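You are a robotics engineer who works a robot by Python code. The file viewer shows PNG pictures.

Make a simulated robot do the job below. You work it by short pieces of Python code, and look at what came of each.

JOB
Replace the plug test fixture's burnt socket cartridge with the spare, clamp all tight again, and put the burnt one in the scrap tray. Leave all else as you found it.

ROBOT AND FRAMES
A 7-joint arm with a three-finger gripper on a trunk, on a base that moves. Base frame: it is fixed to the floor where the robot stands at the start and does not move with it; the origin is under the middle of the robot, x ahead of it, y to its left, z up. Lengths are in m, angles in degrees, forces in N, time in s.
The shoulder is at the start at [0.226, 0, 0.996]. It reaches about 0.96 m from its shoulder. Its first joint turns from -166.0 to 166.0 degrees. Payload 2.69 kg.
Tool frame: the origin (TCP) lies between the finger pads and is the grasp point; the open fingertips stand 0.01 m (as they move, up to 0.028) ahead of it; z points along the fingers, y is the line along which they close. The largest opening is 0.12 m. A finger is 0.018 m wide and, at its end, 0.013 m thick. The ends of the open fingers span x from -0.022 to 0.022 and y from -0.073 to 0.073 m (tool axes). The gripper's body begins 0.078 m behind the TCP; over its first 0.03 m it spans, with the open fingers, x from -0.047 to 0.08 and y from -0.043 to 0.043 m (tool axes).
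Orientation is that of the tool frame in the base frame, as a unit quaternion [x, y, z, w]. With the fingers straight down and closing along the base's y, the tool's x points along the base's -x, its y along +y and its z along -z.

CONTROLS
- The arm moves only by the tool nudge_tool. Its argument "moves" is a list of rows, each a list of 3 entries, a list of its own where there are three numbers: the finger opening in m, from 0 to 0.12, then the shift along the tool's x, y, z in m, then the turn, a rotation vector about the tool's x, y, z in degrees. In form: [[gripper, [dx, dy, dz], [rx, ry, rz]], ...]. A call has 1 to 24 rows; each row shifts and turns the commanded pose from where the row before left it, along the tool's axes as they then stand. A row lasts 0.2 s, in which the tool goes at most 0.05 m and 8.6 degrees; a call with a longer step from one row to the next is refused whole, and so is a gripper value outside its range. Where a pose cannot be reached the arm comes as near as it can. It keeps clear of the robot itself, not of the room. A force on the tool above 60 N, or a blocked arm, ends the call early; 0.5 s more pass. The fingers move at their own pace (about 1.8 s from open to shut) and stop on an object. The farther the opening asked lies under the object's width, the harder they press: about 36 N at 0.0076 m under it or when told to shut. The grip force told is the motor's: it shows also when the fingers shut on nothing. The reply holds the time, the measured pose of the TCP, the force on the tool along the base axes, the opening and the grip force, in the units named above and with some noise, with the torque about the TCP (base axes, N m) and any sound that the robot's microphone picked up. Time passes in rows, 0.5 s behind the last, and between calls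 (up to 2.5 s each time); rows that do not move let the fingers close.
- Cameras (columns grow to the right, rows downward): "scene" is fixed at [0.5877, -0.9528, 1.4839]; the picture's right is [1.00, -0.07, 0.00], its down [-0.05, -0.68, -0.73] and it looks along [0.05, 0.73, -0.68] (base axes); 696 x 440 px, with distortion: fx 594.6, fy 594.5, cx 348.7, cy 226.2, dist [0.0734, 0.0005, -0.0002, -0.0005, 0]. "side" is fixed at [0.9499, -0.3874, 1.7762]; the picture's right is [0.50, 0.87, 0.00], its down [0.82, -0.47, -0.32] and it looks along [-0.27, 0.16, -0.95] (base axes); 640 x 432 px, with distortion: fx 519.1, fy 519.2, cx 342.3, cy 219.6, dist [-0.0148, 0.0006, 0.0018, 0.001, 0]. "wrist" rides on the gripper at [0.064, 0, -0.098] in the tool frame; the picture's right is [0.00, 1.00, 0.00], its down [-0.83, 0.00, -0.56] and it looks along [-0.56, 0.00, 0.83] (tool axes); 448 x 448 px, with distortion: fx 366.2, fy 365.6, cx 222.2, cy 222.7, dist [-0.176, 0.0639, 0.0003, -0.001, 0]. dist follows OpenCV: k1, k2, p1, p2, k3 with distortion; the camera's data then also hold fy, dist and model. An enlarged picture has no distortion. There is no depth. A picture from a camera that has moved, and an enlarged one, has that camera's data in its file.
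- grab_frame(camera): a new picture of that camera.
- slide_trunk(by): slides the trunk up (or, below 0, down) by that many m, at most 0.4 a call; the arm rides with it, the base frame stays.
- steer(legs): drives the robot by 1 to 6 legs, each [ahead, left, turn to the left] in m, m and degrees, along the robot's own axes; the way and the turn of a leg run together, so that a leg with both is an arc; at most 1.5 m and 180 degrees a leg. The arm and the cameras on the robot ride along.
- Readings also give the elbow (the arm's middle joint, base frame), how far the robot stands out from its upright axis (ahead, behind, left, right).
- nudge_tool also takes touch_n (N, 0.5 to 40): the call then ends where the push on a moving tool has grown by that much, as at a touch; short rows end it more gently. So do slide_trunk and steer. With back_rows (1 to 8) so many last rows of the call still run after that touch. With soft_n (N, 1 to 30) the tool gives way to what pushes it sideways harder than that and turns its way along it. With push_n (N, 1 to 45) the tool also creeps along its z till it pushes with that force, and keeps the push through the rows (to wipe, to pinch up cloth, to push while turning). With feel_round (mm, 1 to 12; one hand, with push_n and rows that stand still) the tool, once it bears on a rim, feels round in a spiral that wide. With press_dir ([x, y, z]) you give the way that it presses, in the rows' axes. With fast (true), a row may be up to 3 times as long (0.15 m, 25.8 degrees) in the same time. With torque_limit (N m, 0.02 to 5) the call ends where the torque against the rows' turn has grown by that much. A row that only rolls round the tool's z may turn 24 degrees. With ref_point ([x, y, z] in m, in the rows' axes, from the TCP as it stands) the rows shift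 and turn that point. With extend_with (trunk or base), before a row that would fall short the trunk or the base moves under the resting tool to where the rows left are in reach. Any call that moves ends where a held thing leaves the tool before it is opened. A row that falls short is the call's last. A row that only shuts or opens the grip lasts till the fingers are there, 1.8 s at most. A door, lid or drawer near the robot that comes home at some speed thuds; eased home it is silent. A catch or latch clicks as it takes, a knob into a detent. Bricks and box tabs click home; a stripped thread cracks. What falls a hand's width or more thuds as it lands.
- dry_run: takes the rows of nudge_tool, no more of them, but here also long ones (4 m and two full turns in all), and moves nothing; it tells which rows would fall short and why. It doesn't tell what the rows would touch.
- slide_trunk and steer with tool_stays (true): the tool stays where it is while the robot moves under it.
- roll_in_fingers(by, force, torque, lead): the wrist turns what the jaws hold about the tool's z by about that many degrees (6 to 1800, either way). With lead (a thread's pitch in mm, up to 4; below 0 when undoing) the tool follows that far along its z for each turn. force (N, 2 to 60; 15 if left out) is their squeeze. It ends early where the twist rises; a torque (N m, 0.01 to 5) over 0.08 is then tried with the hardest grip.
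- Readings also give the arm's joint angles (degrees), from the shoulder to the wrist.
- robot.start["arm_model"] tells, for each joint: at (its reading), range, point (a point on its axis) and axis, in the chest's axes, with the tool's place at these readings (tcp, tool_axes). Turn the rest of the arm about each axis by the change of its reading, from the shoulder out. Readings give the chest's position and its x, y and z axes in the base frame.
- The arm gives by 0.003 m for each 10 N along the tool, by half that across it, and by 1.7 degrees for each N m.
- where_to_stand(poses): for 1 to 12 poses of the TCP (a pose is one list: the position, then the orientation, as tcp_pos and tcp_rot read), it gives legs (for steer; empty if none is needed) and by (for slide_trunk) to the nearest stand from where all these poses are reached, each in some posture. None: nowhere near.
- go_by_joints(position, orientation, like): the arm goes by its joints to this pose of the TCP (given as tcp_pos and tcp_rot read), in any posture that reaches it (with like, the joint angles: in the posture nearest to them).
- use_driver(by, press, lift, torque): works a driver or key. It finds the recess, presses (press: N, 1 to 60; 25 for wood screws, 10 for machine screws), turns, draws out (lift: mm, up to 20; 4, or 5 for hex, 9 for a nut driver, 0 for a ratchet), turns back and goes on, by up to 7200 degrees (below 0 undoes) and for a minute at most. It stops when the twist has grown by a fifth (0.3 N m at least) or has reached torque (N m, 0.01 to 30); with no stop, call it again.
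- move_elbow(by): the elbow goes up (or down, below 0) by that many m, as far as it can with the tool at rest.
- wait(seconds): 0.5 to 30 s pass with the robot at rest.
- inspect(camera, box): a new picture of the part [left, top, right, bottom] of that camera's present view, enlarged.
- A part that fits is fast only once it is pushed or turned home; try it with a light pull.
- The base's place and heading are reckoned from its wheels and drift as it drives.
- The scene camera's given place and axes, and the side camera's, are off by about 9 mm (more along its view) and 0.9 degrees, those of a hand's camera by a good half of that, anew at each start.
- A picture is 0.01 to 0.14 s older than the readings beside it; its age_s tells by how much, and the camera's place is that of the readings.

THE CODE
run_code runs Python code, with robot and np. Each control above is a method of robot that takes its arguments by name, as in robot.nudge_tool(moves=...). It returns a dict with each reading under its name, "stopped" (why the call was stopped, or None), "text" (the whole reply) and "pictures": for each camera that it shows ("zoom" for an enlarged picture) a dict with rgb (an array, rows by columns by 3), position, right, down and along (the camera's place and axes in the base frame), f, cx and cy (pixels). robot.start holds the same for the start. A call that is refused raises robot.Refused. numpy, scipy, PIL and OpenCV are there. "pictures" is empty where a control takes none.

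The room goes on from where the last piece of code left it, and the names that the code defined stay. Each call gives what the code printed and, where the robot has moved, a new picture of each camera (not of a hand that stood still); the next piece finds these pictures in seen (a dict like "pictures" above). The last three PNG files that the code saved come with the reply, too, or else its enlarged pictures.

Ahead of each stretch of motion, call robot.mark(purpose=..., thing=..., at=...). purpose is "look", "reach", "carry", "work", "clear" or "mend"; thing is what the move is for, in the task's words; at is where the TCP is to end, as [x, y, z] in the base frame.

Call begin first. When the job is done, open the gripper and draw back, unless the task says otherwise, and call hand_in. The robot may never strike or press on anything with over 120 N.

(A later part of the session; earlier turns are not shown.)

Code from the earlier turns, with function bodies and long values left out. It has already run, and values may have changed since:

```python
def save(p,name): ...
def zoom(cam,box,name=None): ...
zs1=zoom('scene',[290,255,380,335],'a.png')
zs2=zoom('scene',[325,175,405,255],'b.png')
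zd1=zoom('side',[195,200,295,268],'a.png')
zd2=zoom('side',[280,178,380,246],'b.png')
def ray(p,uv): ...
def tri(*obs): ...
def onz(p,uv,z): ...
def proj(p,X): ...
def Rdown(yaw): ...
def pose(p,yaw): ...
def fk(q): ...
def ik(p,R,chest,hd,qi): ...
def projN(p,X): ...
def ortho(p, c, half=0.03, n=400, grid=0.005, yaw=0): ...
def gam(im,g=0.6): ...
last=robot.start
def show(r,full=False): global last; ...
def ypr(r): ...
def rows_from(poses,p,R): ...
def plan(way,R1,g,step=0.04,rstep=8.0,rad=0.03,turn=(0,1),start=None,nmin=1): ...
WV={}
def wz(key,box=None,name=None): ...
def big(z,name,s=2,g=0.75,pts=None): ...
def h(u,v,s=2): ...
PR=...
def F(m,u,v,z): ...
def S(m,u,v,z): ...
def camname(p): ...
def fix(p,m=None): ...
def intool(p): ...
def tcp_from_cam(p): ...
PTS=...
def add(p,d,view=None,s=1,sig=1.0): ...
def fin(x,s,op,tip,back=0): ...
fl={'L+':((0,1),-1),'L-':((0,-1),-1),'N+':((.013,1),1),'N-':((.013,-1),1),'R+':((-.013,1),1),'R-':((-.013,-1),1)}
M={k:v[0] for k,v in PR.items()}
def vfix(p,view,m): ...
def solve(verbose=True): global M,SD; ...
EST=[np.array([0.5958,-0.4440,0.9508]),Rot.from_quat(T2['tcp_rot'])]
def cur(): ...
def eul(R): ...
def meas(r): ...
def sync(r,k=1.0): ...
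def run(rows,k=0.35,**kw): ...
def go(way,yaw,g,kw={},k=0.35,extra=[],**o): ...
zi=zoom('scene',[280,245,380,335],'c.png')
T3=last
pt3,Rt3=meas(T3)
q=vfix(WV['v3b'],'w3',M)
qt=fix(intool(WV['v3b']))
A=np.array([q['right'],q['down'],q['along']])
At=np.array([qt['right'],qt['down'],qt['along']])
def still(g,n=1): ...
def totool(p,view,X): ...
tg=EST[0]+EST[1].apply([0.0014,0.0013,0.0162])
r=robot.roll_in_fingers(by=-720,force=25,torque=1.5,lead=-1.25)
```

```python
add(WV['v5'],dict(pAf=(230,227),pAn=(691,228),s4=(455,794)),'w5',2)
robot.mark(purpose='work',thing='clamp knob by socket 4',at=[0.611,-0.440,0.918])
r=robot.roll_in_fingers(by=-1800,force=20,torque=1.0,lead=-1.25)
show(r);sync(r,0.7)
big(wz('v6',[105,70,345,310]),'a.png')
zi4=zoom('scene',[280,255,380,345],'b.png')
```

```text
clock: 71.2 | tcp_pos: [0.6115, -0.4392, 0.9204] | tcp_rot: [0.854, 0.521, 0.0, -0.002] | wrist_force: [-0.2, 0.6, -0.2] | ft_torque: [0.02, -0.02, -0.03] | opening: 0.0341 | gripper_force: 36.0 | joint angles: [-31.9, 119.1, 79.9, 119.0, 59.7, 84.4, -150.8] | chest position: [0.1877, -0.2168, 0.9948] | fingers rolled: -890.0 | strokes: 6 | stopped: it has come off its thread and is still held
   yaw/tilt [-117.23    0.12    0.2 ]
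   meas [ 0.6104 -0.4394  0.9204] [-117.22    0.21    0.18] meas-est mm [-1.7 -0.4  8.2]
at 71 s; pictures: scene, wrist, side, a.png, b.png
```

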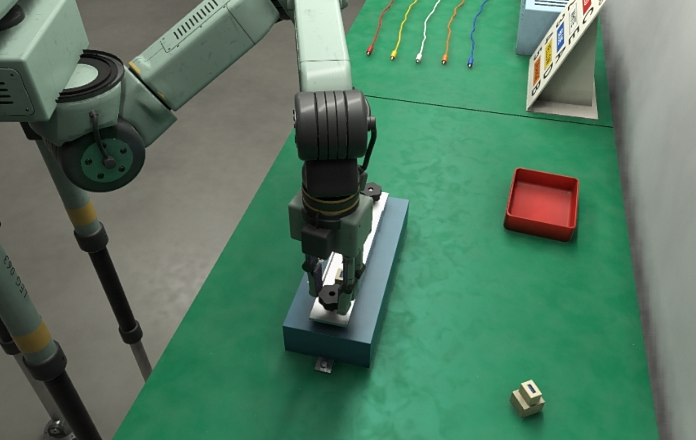

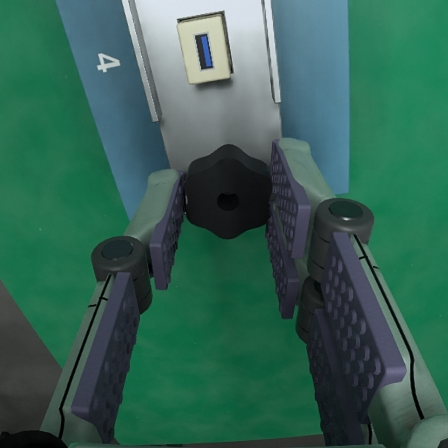

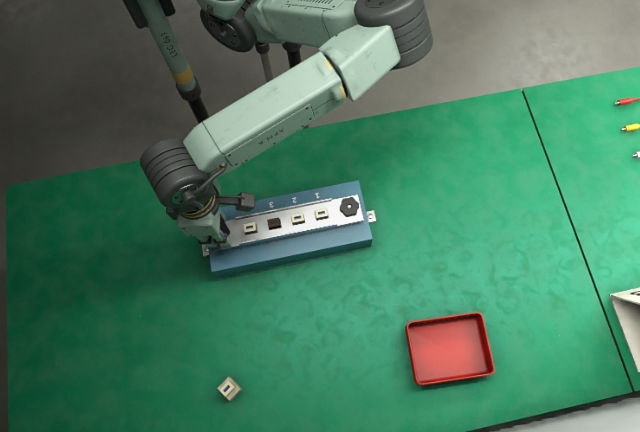

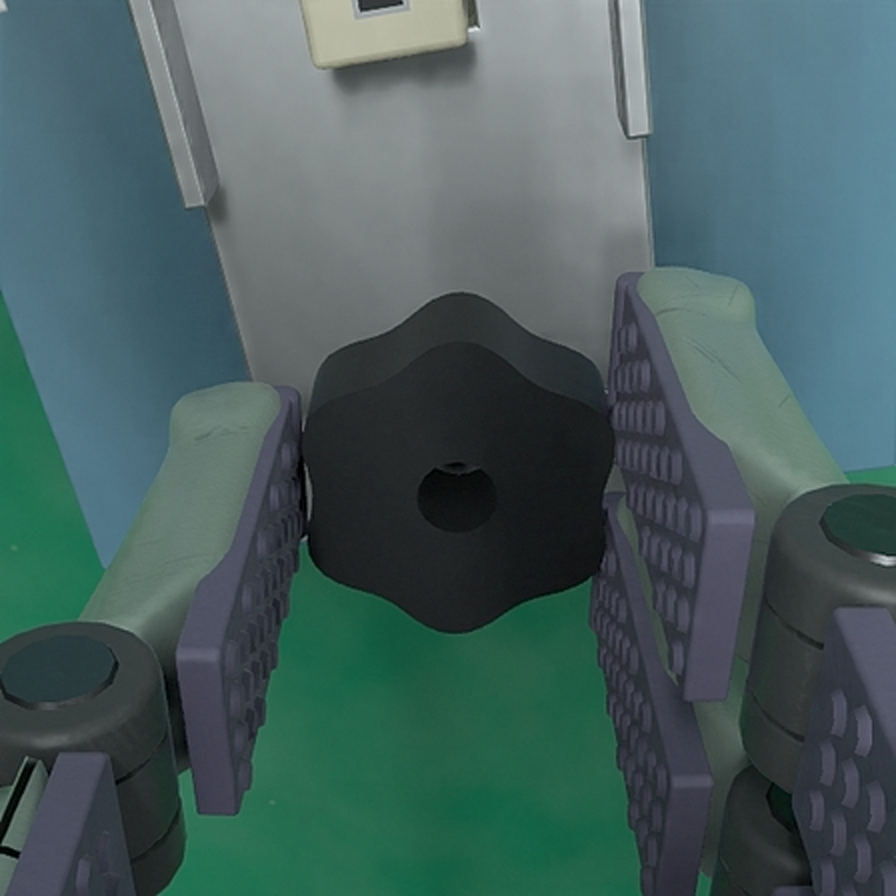

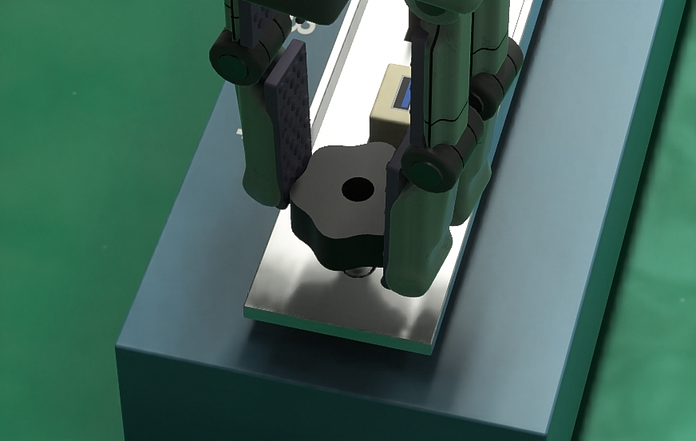

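```python
T6=last
p6,R6=meas(T6);EST[0]=np.array([0.6110,-0.4393,0.9204]);EST[1]=R6
wz('v6b',[80,0,320,240],'c.png')
def goz(way,yaw0,yaw1,g,kw={},k=0.35,extra=[],**o):
    assert abs(yaw1-yaw0)<179
    return go(way,yaw1,g,kw=kw,k=k,extra=extra,**o)
PA=F(M,0.05,-0.215,0.8405);print(PA)
robot.mark(purpose='carry',thing='clamp knob by socket 4',at=list(map(float,PA)))
up=plan([EST[0]+[0,0,0.014]],EST[1],0.0,step=0.014)
st=(EST[0]+[0,0,0.014],EST[1])
rows=up+plan([st[0]+[0,0,0.015],[PA[0],PA[1],0.949],[PA[0],PA[1],0.848]],Rdown(150),0.0,start=st,step=0.03,rstep=8.5)
print(len(rows),robot.dry_run(moves=rows)['text'])
run(rows)
big(wz('v7',[105,70,345,310]),'a.png')
zi5=zoom('scene',[280,310,400,420],'b.png')
```

```text
[ 0.6287 -0.547   0.8405]
16 every row is in reach
clock: 74.9 | tcp_pos: [0.6276, -0.547, 0.8472] | tcp_rot: [0.965, -0.26, 0.001, 0.001] | wrist_force: [0.3, 0.2, -1.1] | ft_torque: [-0.02, 0.0, 0.01] | opening: 0.0341 | gripper_force: 35.5 | joint angles: [-10.6, 98.8, 83.6, 107.8, 79.8, 93.2, -67.7] | joints allow a turn about the tool's z of: [240.0, -110.0] | chest position: [0.188, -0.2184, 0.9953]
   yaw/tilt [149.84  -0.08  -0.14]
   meas [ 0.6277 -0.5468  0.8469] [149.86  -0.1   -0.09] meas-est mm [-1.   0.3 -1.1]
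at 75 s; pictures: scene, wrist, side, c.png, a.png, b.png
```

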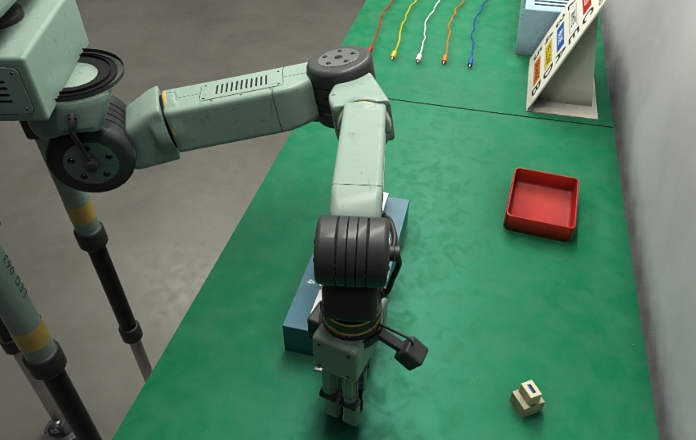

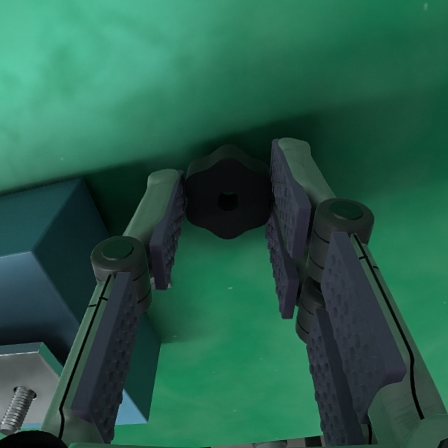

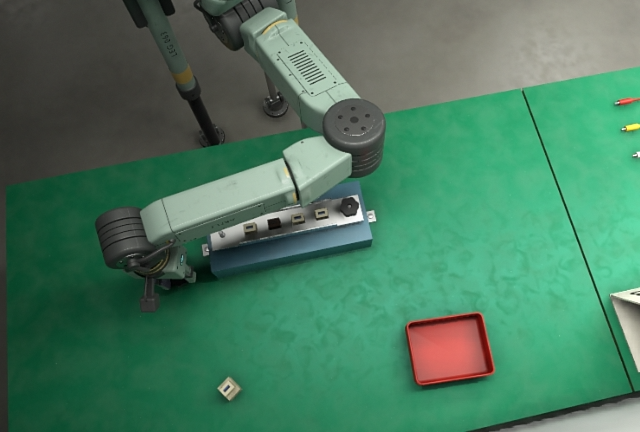

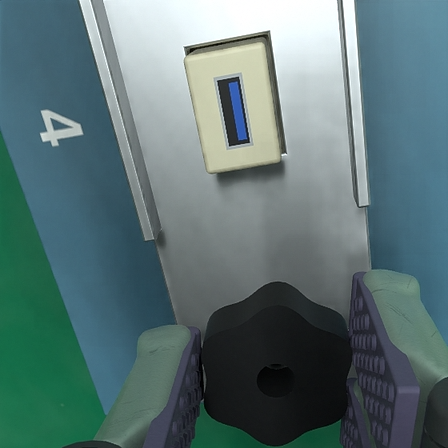

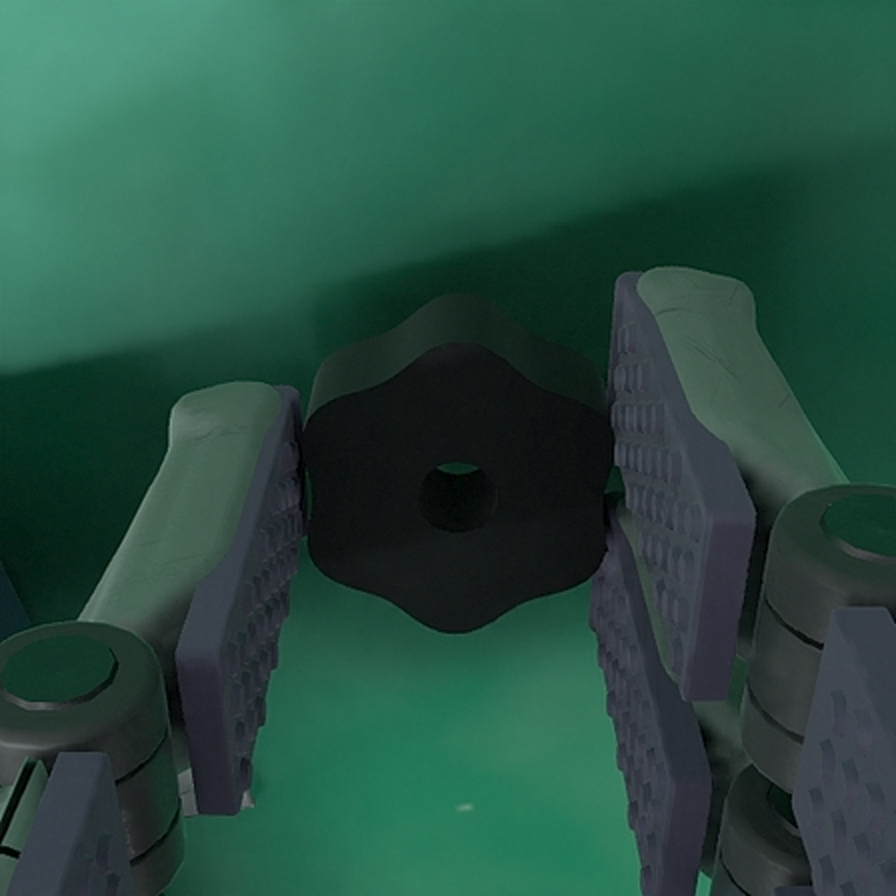

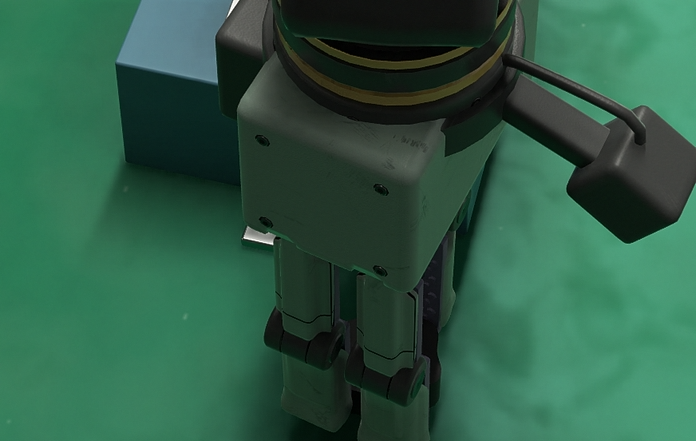

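```python
add(WV['v6b'],dict(s4=(233.3,111.5)),'w6',1)
add(WV['v6'],dict(rAn=(196,207),rAf=(638,136)),'w6',2)
big(wz('v7b',[0,268,180,448]),'a.png')
def down(g,d,step=0.0015,n=2.5,**kw):
    return run([[g,[0,0,step],[0,0,0]] for _ in range(int(np.ceil(d/step)))],touch_n=n,**kw)
down(0.0,0.012)
```

```text
clock: 76.9 | tcp_pos: [0.6303, -0.5452, 0.8396] | tcp_rot: [0.966, -0.258, 0.0, 0.0] | wrist_force: [-0.4, -0.4, -0.6] | ft_torque: [0.01, 0.04, 0.0] | opening: 0.0341 | gripper_force: 35.2 | joint angles: [-10.7, 98.4, 84.3, 108.0, 80.3, 92.9, -67.8] | joints allow a turn about the tool's z of: [240.0, -110.0] | chest position: [0.1879, -0.2185, 0.9953] | stopped in row 8: the force on the tool changed by as much as was asked; the commanded pose now lies on the row's line, as far along as the tool got
   yaw/tilt [150.09   0.    -0.  ]
   meas [ 0.6297 -0.5451  0.8403] [150.13  -0.02   0.08] meas-est mm [1.3 1.9 4.7]
at 77 s; pictures: scene, wrist, side, a.png
```

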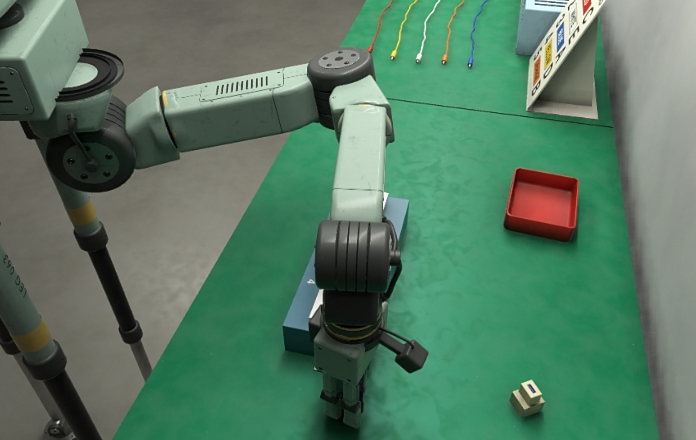

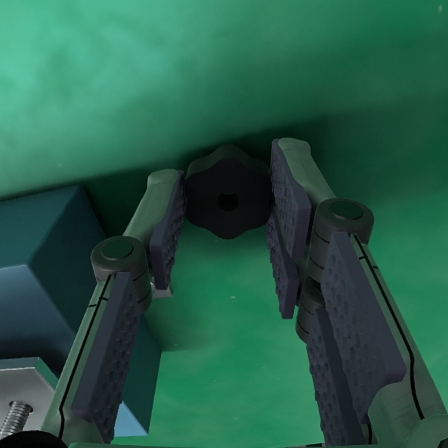

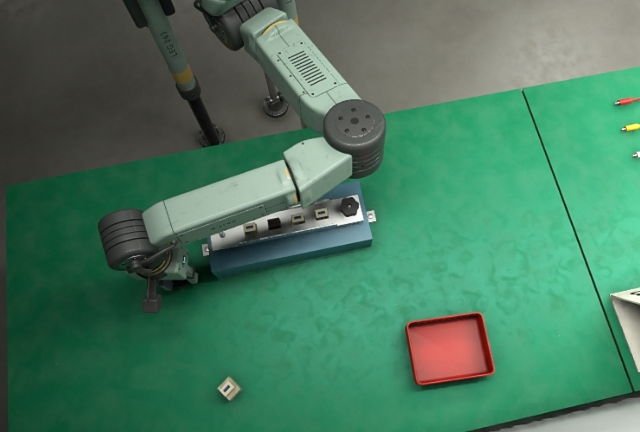

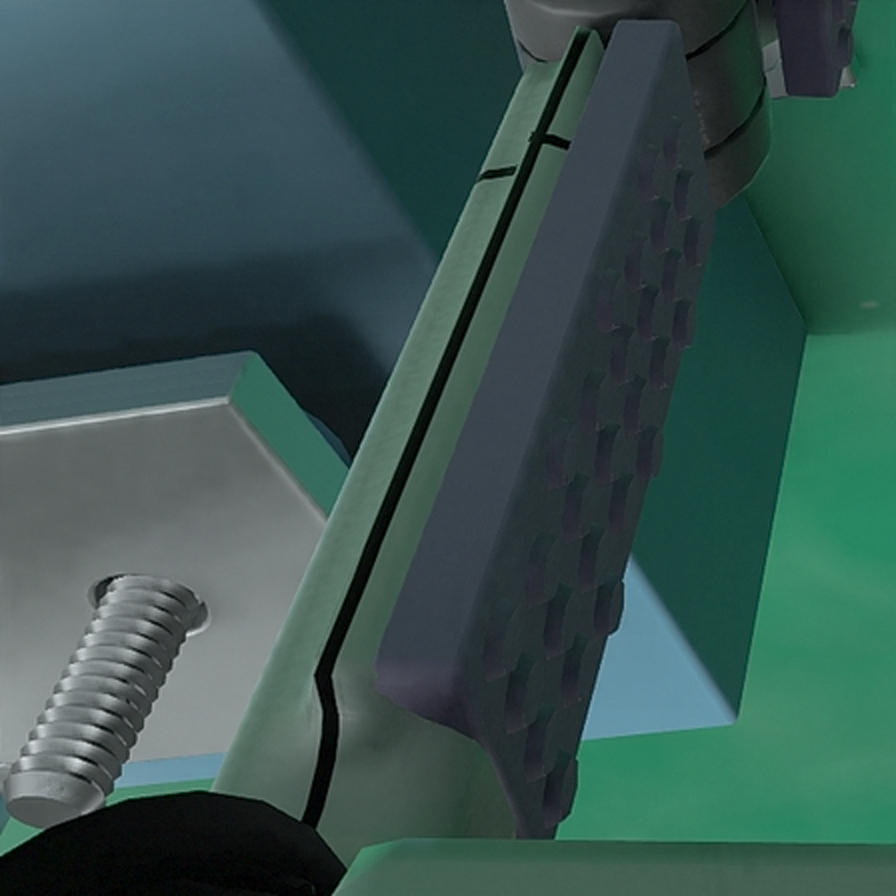

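```python
add(WV['v7b'],dict(pAf=(229,402),bAn=(738,721),tAn=(807,330),dA=(52,812)),'w7',2,1.5)
KA_T=(EST[0].copy(),EST[1]);wz('v8',[105,70,345,310])
robot.mark(purpose='clear',thing='clamp knob by socket 4',at=[0.629,-0.546,0.865])
run(still(0.048,1)+plan([EST[0]+[0,0,0.022]],EST[1],0.048,step=0.022))
wz('v9',[105,30,345,270],'c.png');KA_T2=cur()
kB=PTS['kB'](M)
robot.mark(purpose='reach',thing='clamp knob by socket 1',at=[float(kB[0]),float(kB[1]),0.909])
rows=plan([[EST[0][0],EST[0][1],0.955],[kB[0],kB[1],0.955],[kB[0],kB[1],0.925]],Rdown(13),0.048,rstep=8.5,turn=(0.08,0.97),rad=0.04)
print(len(rows),robot.dry_run(moves=rows)['text'])
run(rows,k=0.5)
big(wz('v10',[70,20,390,340]),'a.png')
zj=zoom('scene',[320,145,420,235],'b.png');T10=last
```

```text
clock: 78.5 | tcp_pos: [0.6284, -0.5459, 0.8629] | tcp_rot: [0.966, -0.258, 0.001, 0.0] | wrist_force: [0.2, 0.0, 0.7] | ft_torque: [-0.02, 0.02, 0.02] | opening: 0.0477 | gripper_force: 0.0 | joint angles: [-10.5, 100.0, 82.4, 107.0, 78.2, 94.4, -67.6] | joints allow a turn about the tool's z of: [240.0, -110.0] | chest position: [0.1879, -0.2185, 0.9953]
   yaw/tilt [150.09  -0.11  -0.03]
   meas [ 0.6283 -0.5461  0.8626] [150.08  -0.13   0.06] meas-est mm [-1.4 -1.1  0.3]
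20 every row is in reach
clock: 82.9 | tcp_pos: [0.6843, -0.2156, 0.9234] | tcp_rot: [-0.111, 0.994, 0.0, 0.001] | wrist_force: [0.3, 0.1, 0.2] | ft_torque: [0.04, 0.0, 0.03] | opening: 0.0477 | gripper_force: 0.0 | joint angles: [-62.4, 104.0, 72.0, 118.5, 69.1, 98.5, 107.3] | joints allow a turn about the tool's z of: [70.0, -280.0] | chest position: [0.1879, -0.2186, 0.9953]
   yaw/tilt [12.74 -0.11  0.01]
   meas [ 0.6834 -0.2153  0.9241] [12.81 -0.14  0.04] meas-est mm [-1.  -0.6 -0.9]
at 83 s; pictures: scene, wrist, side, c.png, a.png, b.png
```

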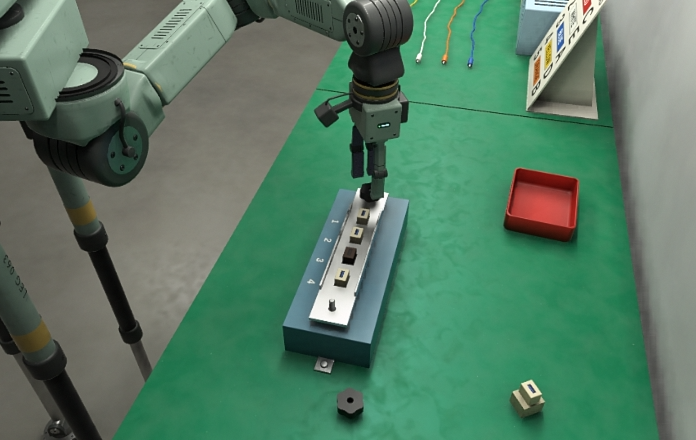

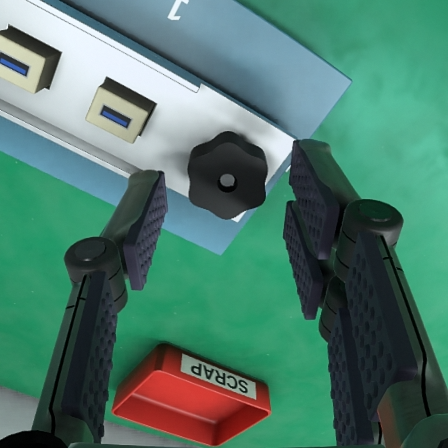

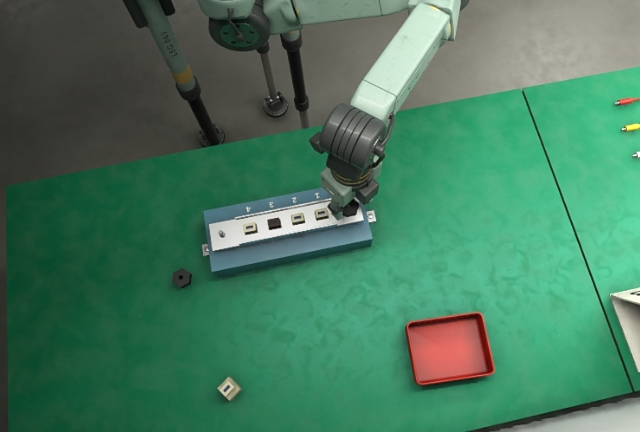

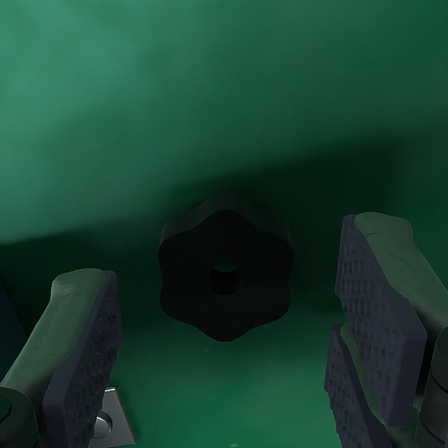

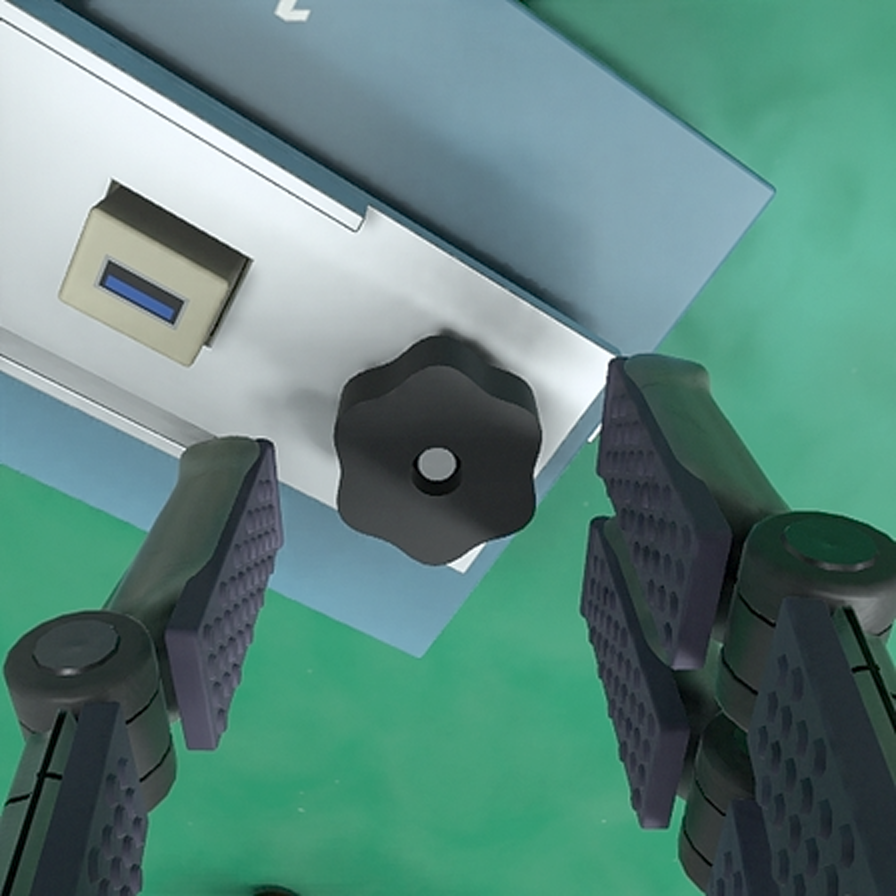

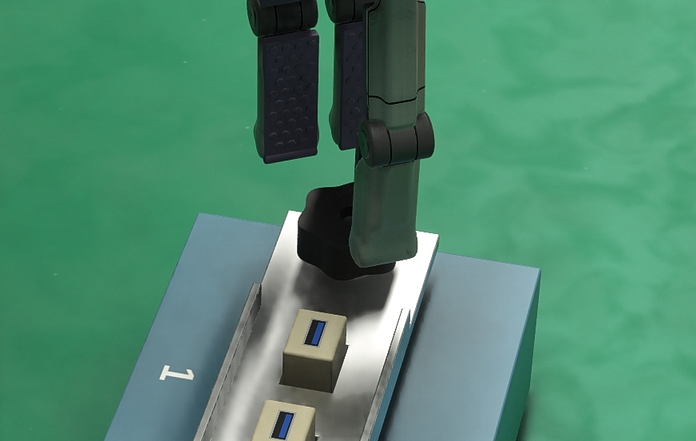

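```python
add(WV['v10'],dict(kB=(437,471.5),dB=(437,463.5),s1=(141,293),bBn=(776,191),bBf=(419,658),pBf=(464,573),rBn=(361,226)),'w10',2,0.8)
big(wz('v10t',[100,300,290,448]),'a.png')
solve()
for k in ('kA','kB','s3','st'): print(k,PTS[k](M))
print({j:[round(float(M[f'w{j}{i}']*1000),1) for i in range(3)] for j in (2,3,4,5,6,7,10)})
print('A in tool v4',totool(WV['v4'],'w4',PTS['kA'](M)),'v5',totool(WV['v5'],'w5',PTS['kA'](M)),'v6',totool(WV['v6'],'w6',PTS['kA'](M)))
print('B in tool',totool(WV['v10'],'w10',PTS['kB'](M)),EST[0])
```

```text
rms 0.5188784165838153
  big side tAf None [-2.3286  0.1046]
cx=0.6471±0.0003, cy=-0.3268±0.0003, yaw=-17.8593±0.1118, zt=0.8010±0.0014, zb=0.8550±0.0014, zp=0.8703±0.0014, zk=0.8905±0.0014, zn=0.8839±0.0014, zr=0.8795±0.0014, kv=0.1181±0.0002, sp=0.0441±0.0001, pl=0.1398±0.0002, pw=0.0257±0.0001, bu0=-0.0597±0.0002, bu1=0.0597±0.0003, bv=0.1497±0.0002, pu=0.0000±0.0001, pv=0.0001±0.0001, rv=0.0898±0.0001, sx=0.8511±0.0005, sy=-0.5544±0.0006, syaw=17.1241±0.2249, fu=0.0150±0.0001, fv=0.0130±0.0001, fh=0.0210±0.0002, ch=0.0391±0.0002, tip56=0.0256±0.0013, padl=0.0459±0.0005, fw=0.0090±0.0001, tip120=0.0100±0.0010, dx=-0.0001±0.0015, dy=-0.0003±0.0027, dth=-0.0780±0.2204, scenet0=0.0053±0.0019, scener0=0.6660±0.0713, scenet1=-0.0033±0.0014, scener1=0.1890±0.1332, scenet2=0.0014±0.0015, scener2=-0.4623±0.1020, sidet0=0.0023±0.0036, sider0=-0.0996±0.2110, sidet1=0.0019±0.0036, sider1=0.1045±0.2193, sidet2=-0.0001±0.0018, sider2=-0.1351±0.1122, wristt0=-0.0005±0.0003, wristr0=-0.3470±0.0889, wristt1=-0.0048±0.0008, wristr1=-0.5068±0.1084, wristt2=-0.0051±0.0012, wristr2=-0.1684±0.0994, gapk=0.0023±0.0002, gapt=0.0004±0.0002, fs=0.0132±0.0001, ru=0.0244±0.0001, zs=0.8874±0.0014, tip48=0.0266±0.0013
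kA [ 0.6109 -0.4393  0.8905]
kB [ 0.6833 -0.2144  0.8905]
s3 [ 0.6404 -0.3478  0.8839]
st [ 0.8511 -0.5544  0.8401]
{2: [-0.8, 0.5, -0.1], 3: [0.3, 0.0, 0.2], 4: [0.5, 0.1, -0.5], 5: [-0.6, -0.5, -0.1], 6: [1.5, -0.2, 0.1], 7: [-0.1, 0.0, 0.5], 10: [0.8, 0.4, -0.0]}
A in tool v4 [-0.0001  0.0004  0.0192] v5 [0.0003 0.0006 0.0221] v6 [ 0.0004 -0.      0.0301]
B in tool [0.0001 0.0002 0.0343] [ 0.6839 -0.215   0.9246]
at 83 s; pictures: a.png
```

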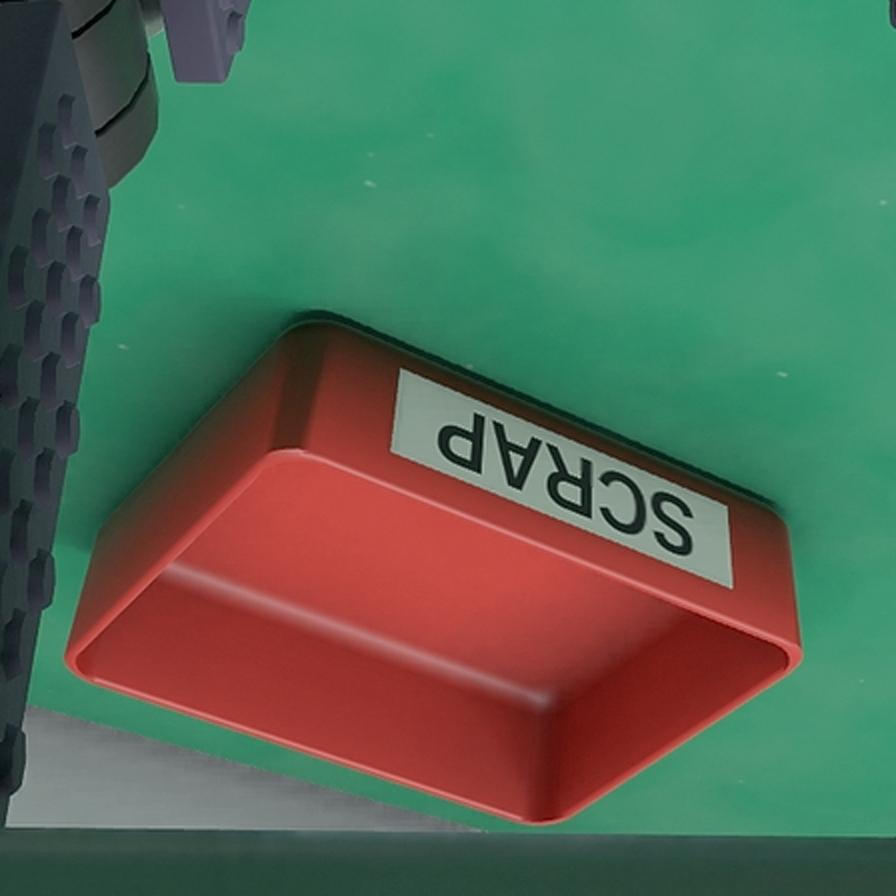

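```python
tg=EST[0]+EST[1].apply([0.0,0.0,0.0148])
robot.mark(purpose='reach',thing='clamp knob by socket 1',at=list(map(float,tg)))
go([tg],13,0.043,step=0.012)
wz('v11',[105,70,345,310],'c.png');T11=last
robot.mark(purpose='work',thing='clamp knob by socket 1',at=[float(tg[0]),float(tg[1]),0.92])
r=robot.roll_in_fingers(by=-1800,force=25,torque=1.5,lead=-1.25)
show(r);sync(r,1.0)
big(wz('v12',[105,70,345,310]),'a.png')
zj2=zoom('scene',[320,145,420,235],'b.png');T12=last
```

```text
3 rows
clock: 83.9 | tcp_pos: [0.6854, -0.2151, 0.91] | tcp_rot: [-0.111, 0.994, 0.001, 0.001] | wrist_force: [-0.5, -0.1, 0.3] | ft_torque: [0.01, -0.02, 0.05] | opening: 0.0427 | gripper_force: 0.1 | joint angles: [-62.3, 103.0, 73.6, 119.5, 70.7, 97.4, 107.0] | joints allow a turn about the tool's z of: [70.0, -280.0] | chest position: [0.1879, -0.2185, 0.9953]
   yaw/tilt [12.74 -0.1   0.13]
   meas [ 0.6847 -0.2153  0.9095] [12.77 -0.11  0.08] meas-est mm [ 0.8 -0.3 -0.2]
clock: 142.3 | tcp_pos: [0.6858, -0.2144, 0.9198] | tcp_rot: [0.675, 0.737, -0.005, -0.008] | wrist_force: [-0.2, -0.3, -0.2] | ft_torque: [-0.02, 0.01, 0.01] | opening: 0.0339 | gripper_force: 35.5 | joint angles: [-63.8, 111.2, 76.8, 117.8, 64.4, 92.0, -151.6] | chest position: [0.1879, -0.2185, 0.9952] | fingers rolled: -1521.0 | strokes: 9 | stopped: it has come off its thread and is still held
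   yaw/tilt [-84.97   1.06   0.2 ]
   meas [ 0.6848 -0.215   0.9205] [-84.96   1.07   0.16] meas-est mm [ 0.6  0.1 10.9]
at 142 s; pictures: scene, wrist, side, c.png, a.png, b.png
```

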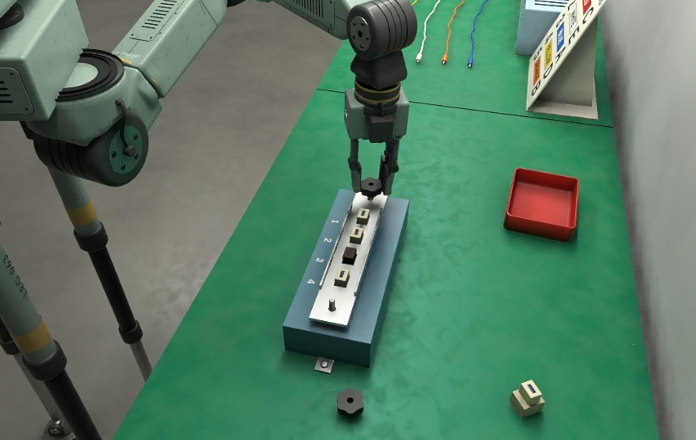

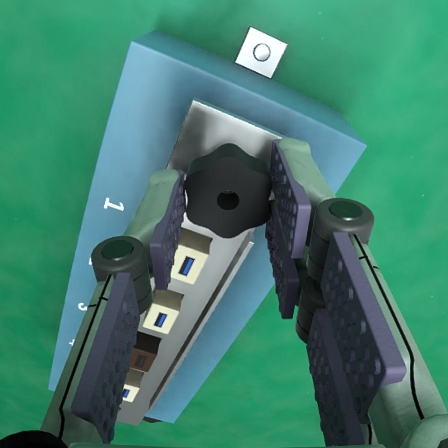

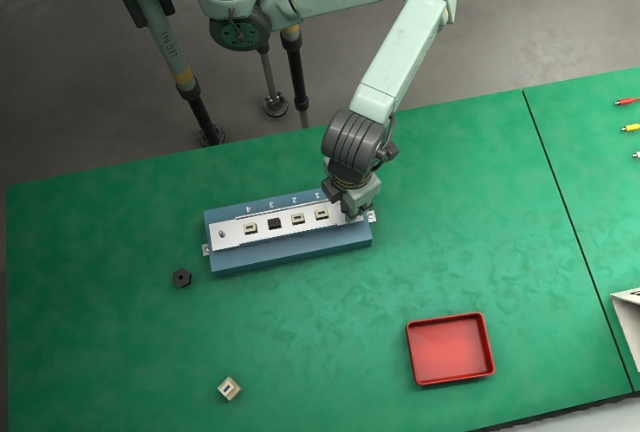

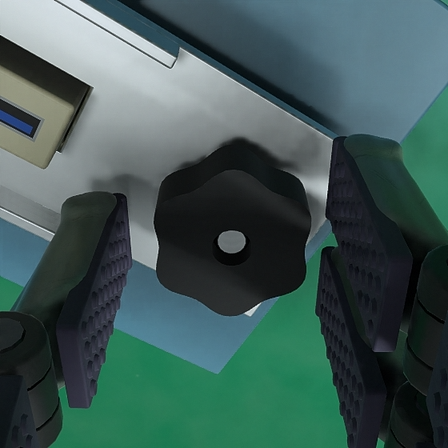

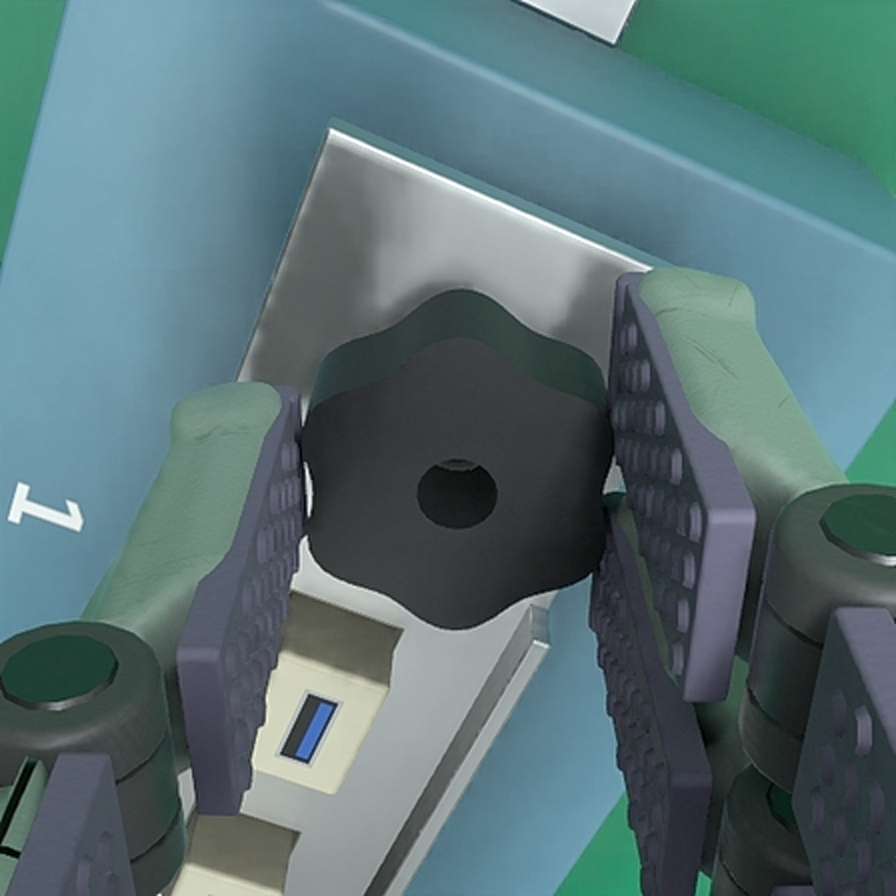

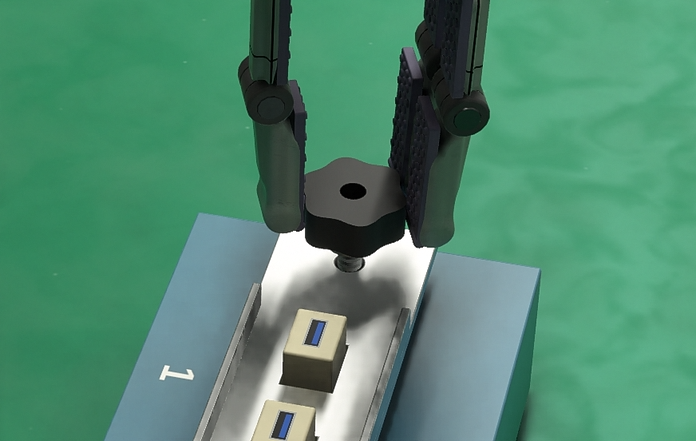

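```python
add(WV['v12'],dict(pBn=(328,129),s1=(308,729),rBf=(540,643)),'w12',2)
big(wz('v12b',[60,0,400,340]),'c.png')
PB=F(M,0.05,0.215,0.8405);print(PB)
robot.mark(purpose='carry',thing='clamp knob by socket 1',at=list(map(float,PB)))
st=(EST[0]+[0,0,0.014],EST[1])
rows=plan([st[0]],EST[1],0.0,step=0.014)+plan([st[0]+[0,0,0.012],[PB[0],PB[1],0.946],[PB[0],PB[1],0.846]],Rdown(252),0.0,start=st,step=0.03,rstep=8.5)
print(len(rows),robot.dry_run(moves=rows)['text'])
run(rows,k=0.5);KB_T0=cur()
down(0.0,0.0105);KB_T=cur()
big(wz('v13',[105,70,345,310]),'a.png')
```

```text
[ 0.7606 -0.1375  0.8405]
12 every row is in reach
clock: 145.2 | tcp_pos: [0.7589, -0.1376, 0.8465] | tcp_rot: [0.808, 0.589, 0.001, 0.0] | wrist_force: [-0.5, 0.0, -0.9] | ft_torque: [-0.06, -0.02, -0.01] | opening: 0.0339 | gripper_force: 36.1 | joint angles: [-63.8, 100.7, 85.2, 106.7, 78.5, 91.4, -115.4] | joints allow a turn about the tool's z of: [280.0, -60.0] | chest position: [0.1879, -0.2185, 0.9951]
   yaw/tilt [-107.82   -0.09    0.07]
   meas [ 0.7583 -0.1377  0.8469] [-107.91   -0.04    0.14] meas-est mm [-2.4 -0.1  0.9]
clock: 146.8 | tcp_pos: [0.7603, -0.1377, 0.8397] | tcp_rot: [0.808, 0.589, 0.0, -0.001] | wrist_force: [0.6, -0.8, 0.4] | ft_torque: [-0.01, 0.0, 0.01] | opening: 0.0339 | gripper_force: 36.0 | joint angles: [-63.8, 100.3, 85.8, 107.0, 79.0, 91.0, -115.6] | joints allow a turn about the tool's z of: [280.0, -60.0] | chest position: [0.1879, -0.2185, 0.9951] | stopped in row 6: the force on the tool changed by as much as was asked; the commanded pose now lies on the row's line, as far along as the tool got
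   yaw/tilt [-107.82    0.07    0.09]
   meas [ 0.7596 -0.1373  0.8403] [-107.85    0.02    0.08] meas-est mm [0.1 0.3 4.3]
at 147 s; pictures: scene, wrist, side, c.png, a.png
```

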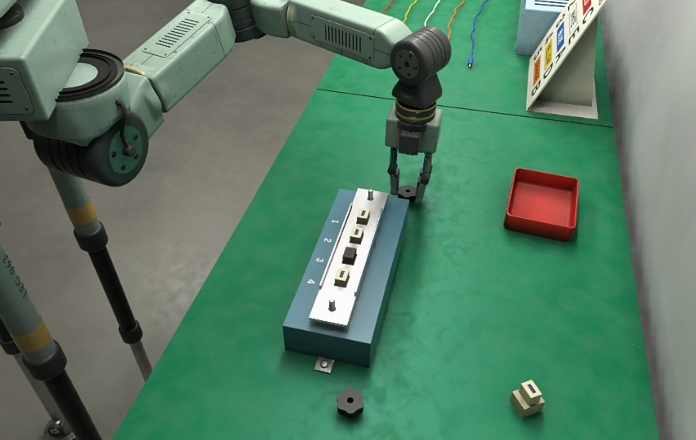

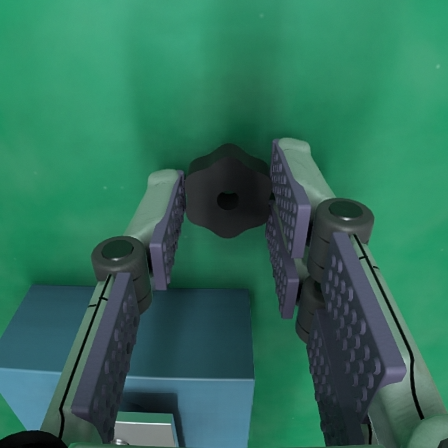

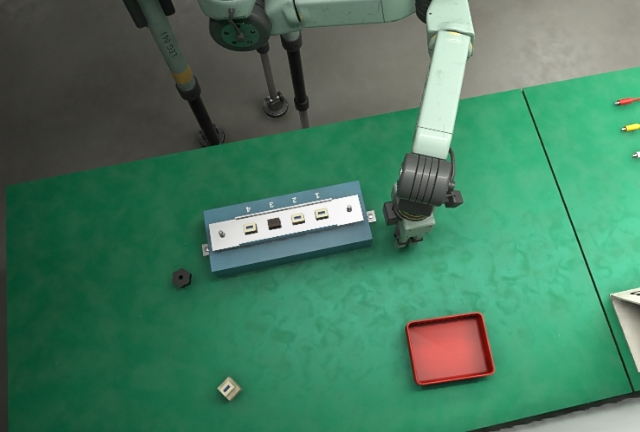

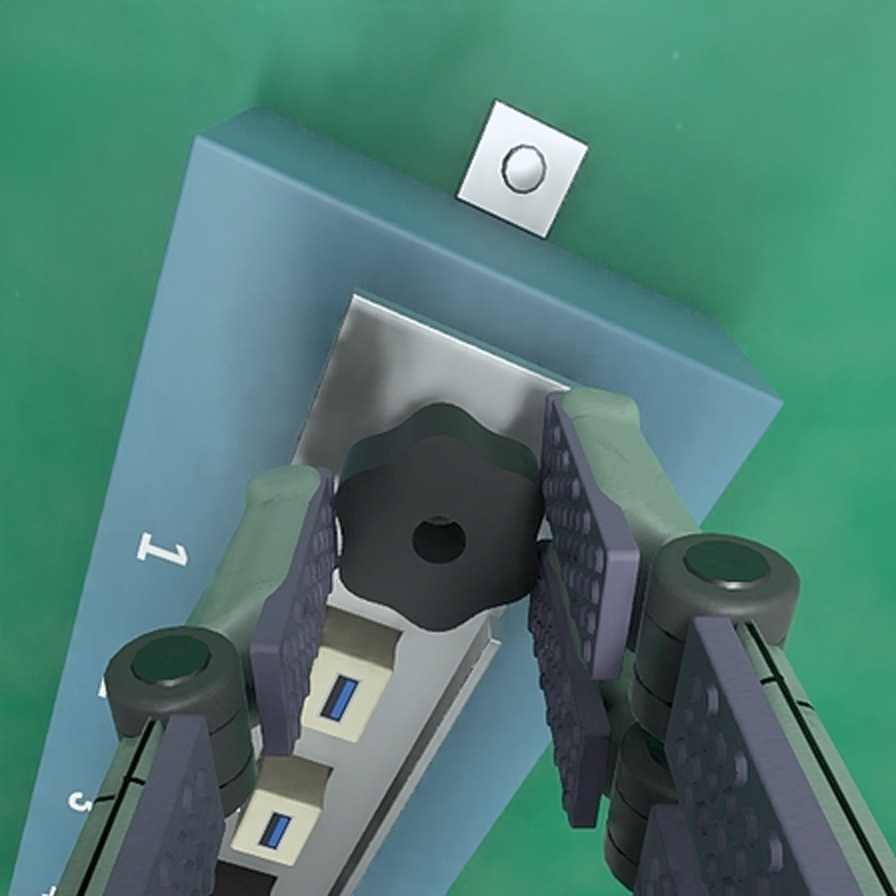

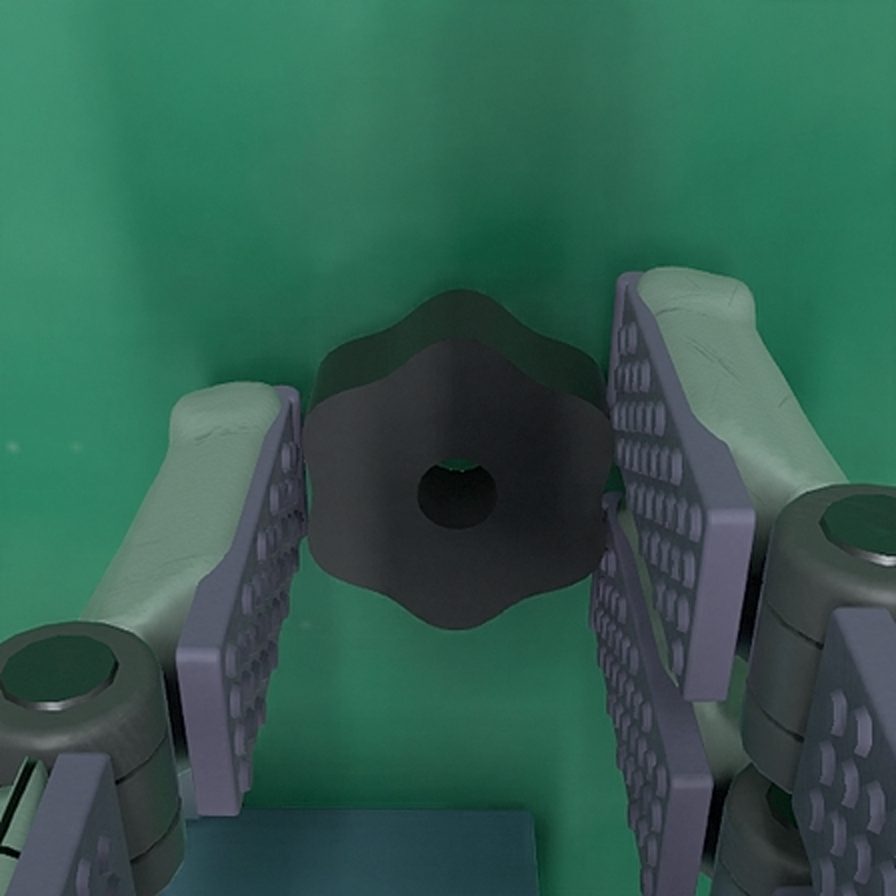

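```python
add(WV['v12b'],dict(bBn=(196,137),bBf=(784,402),tBn=(256,106),s2=(276.5,831)),'w12',2,0.8)
solve(False)
YP=M['yaw']+270;PC=F(M,0,0,0.8935);print(YP,PC)
robot.mark(purpose='clear',thing='clamp knob by socket 1',at=[0.7596,-0.1373,0.865])
run(still(0.050,1),k=0.5);KB_T=cur();wz('v14',[105,70,345,310],'c.png')
robot.mark(purpose='reach',thing='clamp plate',at=list(map(float,PC)))
rows=plan([[EST[0][0],EST[0][1],0.95],[PC[0],PC[1],0.95],PC+[0,0,0.004]],Rdown(YP),0.068,rad=0.035,step=0.035)
print(len(rows),robot.dry_run(moves=rows)['text'])
run(rows,k=0.5)
big(wz('v15',[60,60,400,400]),'a.png')
zk=zoom('scene',[290,200,410,330],'b.png');T15=last
```

```text
rms 0.5108299472248742
  big side tAf None [-2.3226  0.1162]
252.10773524325714 [ 0.6472 -0.327   0.8935]
clock: 147.5 | tcp_pos: [0.7602, -0.1377, 0.8397] | tcp_rot: [0.808, 0.589, 0.0, -0.001] | wrist_force: [-0.2, 0.3, -0.9] | mean force: [0.12, 0.16, -0.17] | ft_torque: [0.03, -0.01, -0.02] | opening: 0.0497 | gripper_force: 0.0 | joint angles: [-63.8, 100.3, 85.8, 107.0, 79.0, 91.0, -115.6] | joints allow a turn about the tool's z of: [280.0, -60.0] | chest position: [0.1879, -0.2185, 0.9951]
   yaw/tilt [-107.82    0.07    0.09]
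   meas [ 0.7595 -0.1373  0.8403] [-107.85    0.02    0.07] meas-est mm [-0.1 -0.   0. ]
13 every row is in reach
clock: 150.6 | tcp_pos: [0.6484, -0.3283, 0.8989] | tcp_rot: [0.808, 0.589, 0.0, -0.001] | wrist_force: [1.1, -1.3, 0.0] | ft_torque: [-0.01, -0.02, -0.01] | opening: 0.0678 | gripper_force: 0.0 | joint angles: [-49.0, 108.6, 76.6, 123.9, 67.3, 90.3, -149.1] | joints allow a turn about the tool's z of: [320.0, -30.0] | chest position: [0.1879, -0.2185, 0.9956]
   yaw/tilt [-107.82    0.07    0.09]
   meas [ 0.6475 -0.3279  0.8991] [-107.86    0.02    0.05] meas-est mm [ 0.3 -0.9  1.6]
at 151 s; pictures: scene, wrist, side, c.png, a.png, b.png
```

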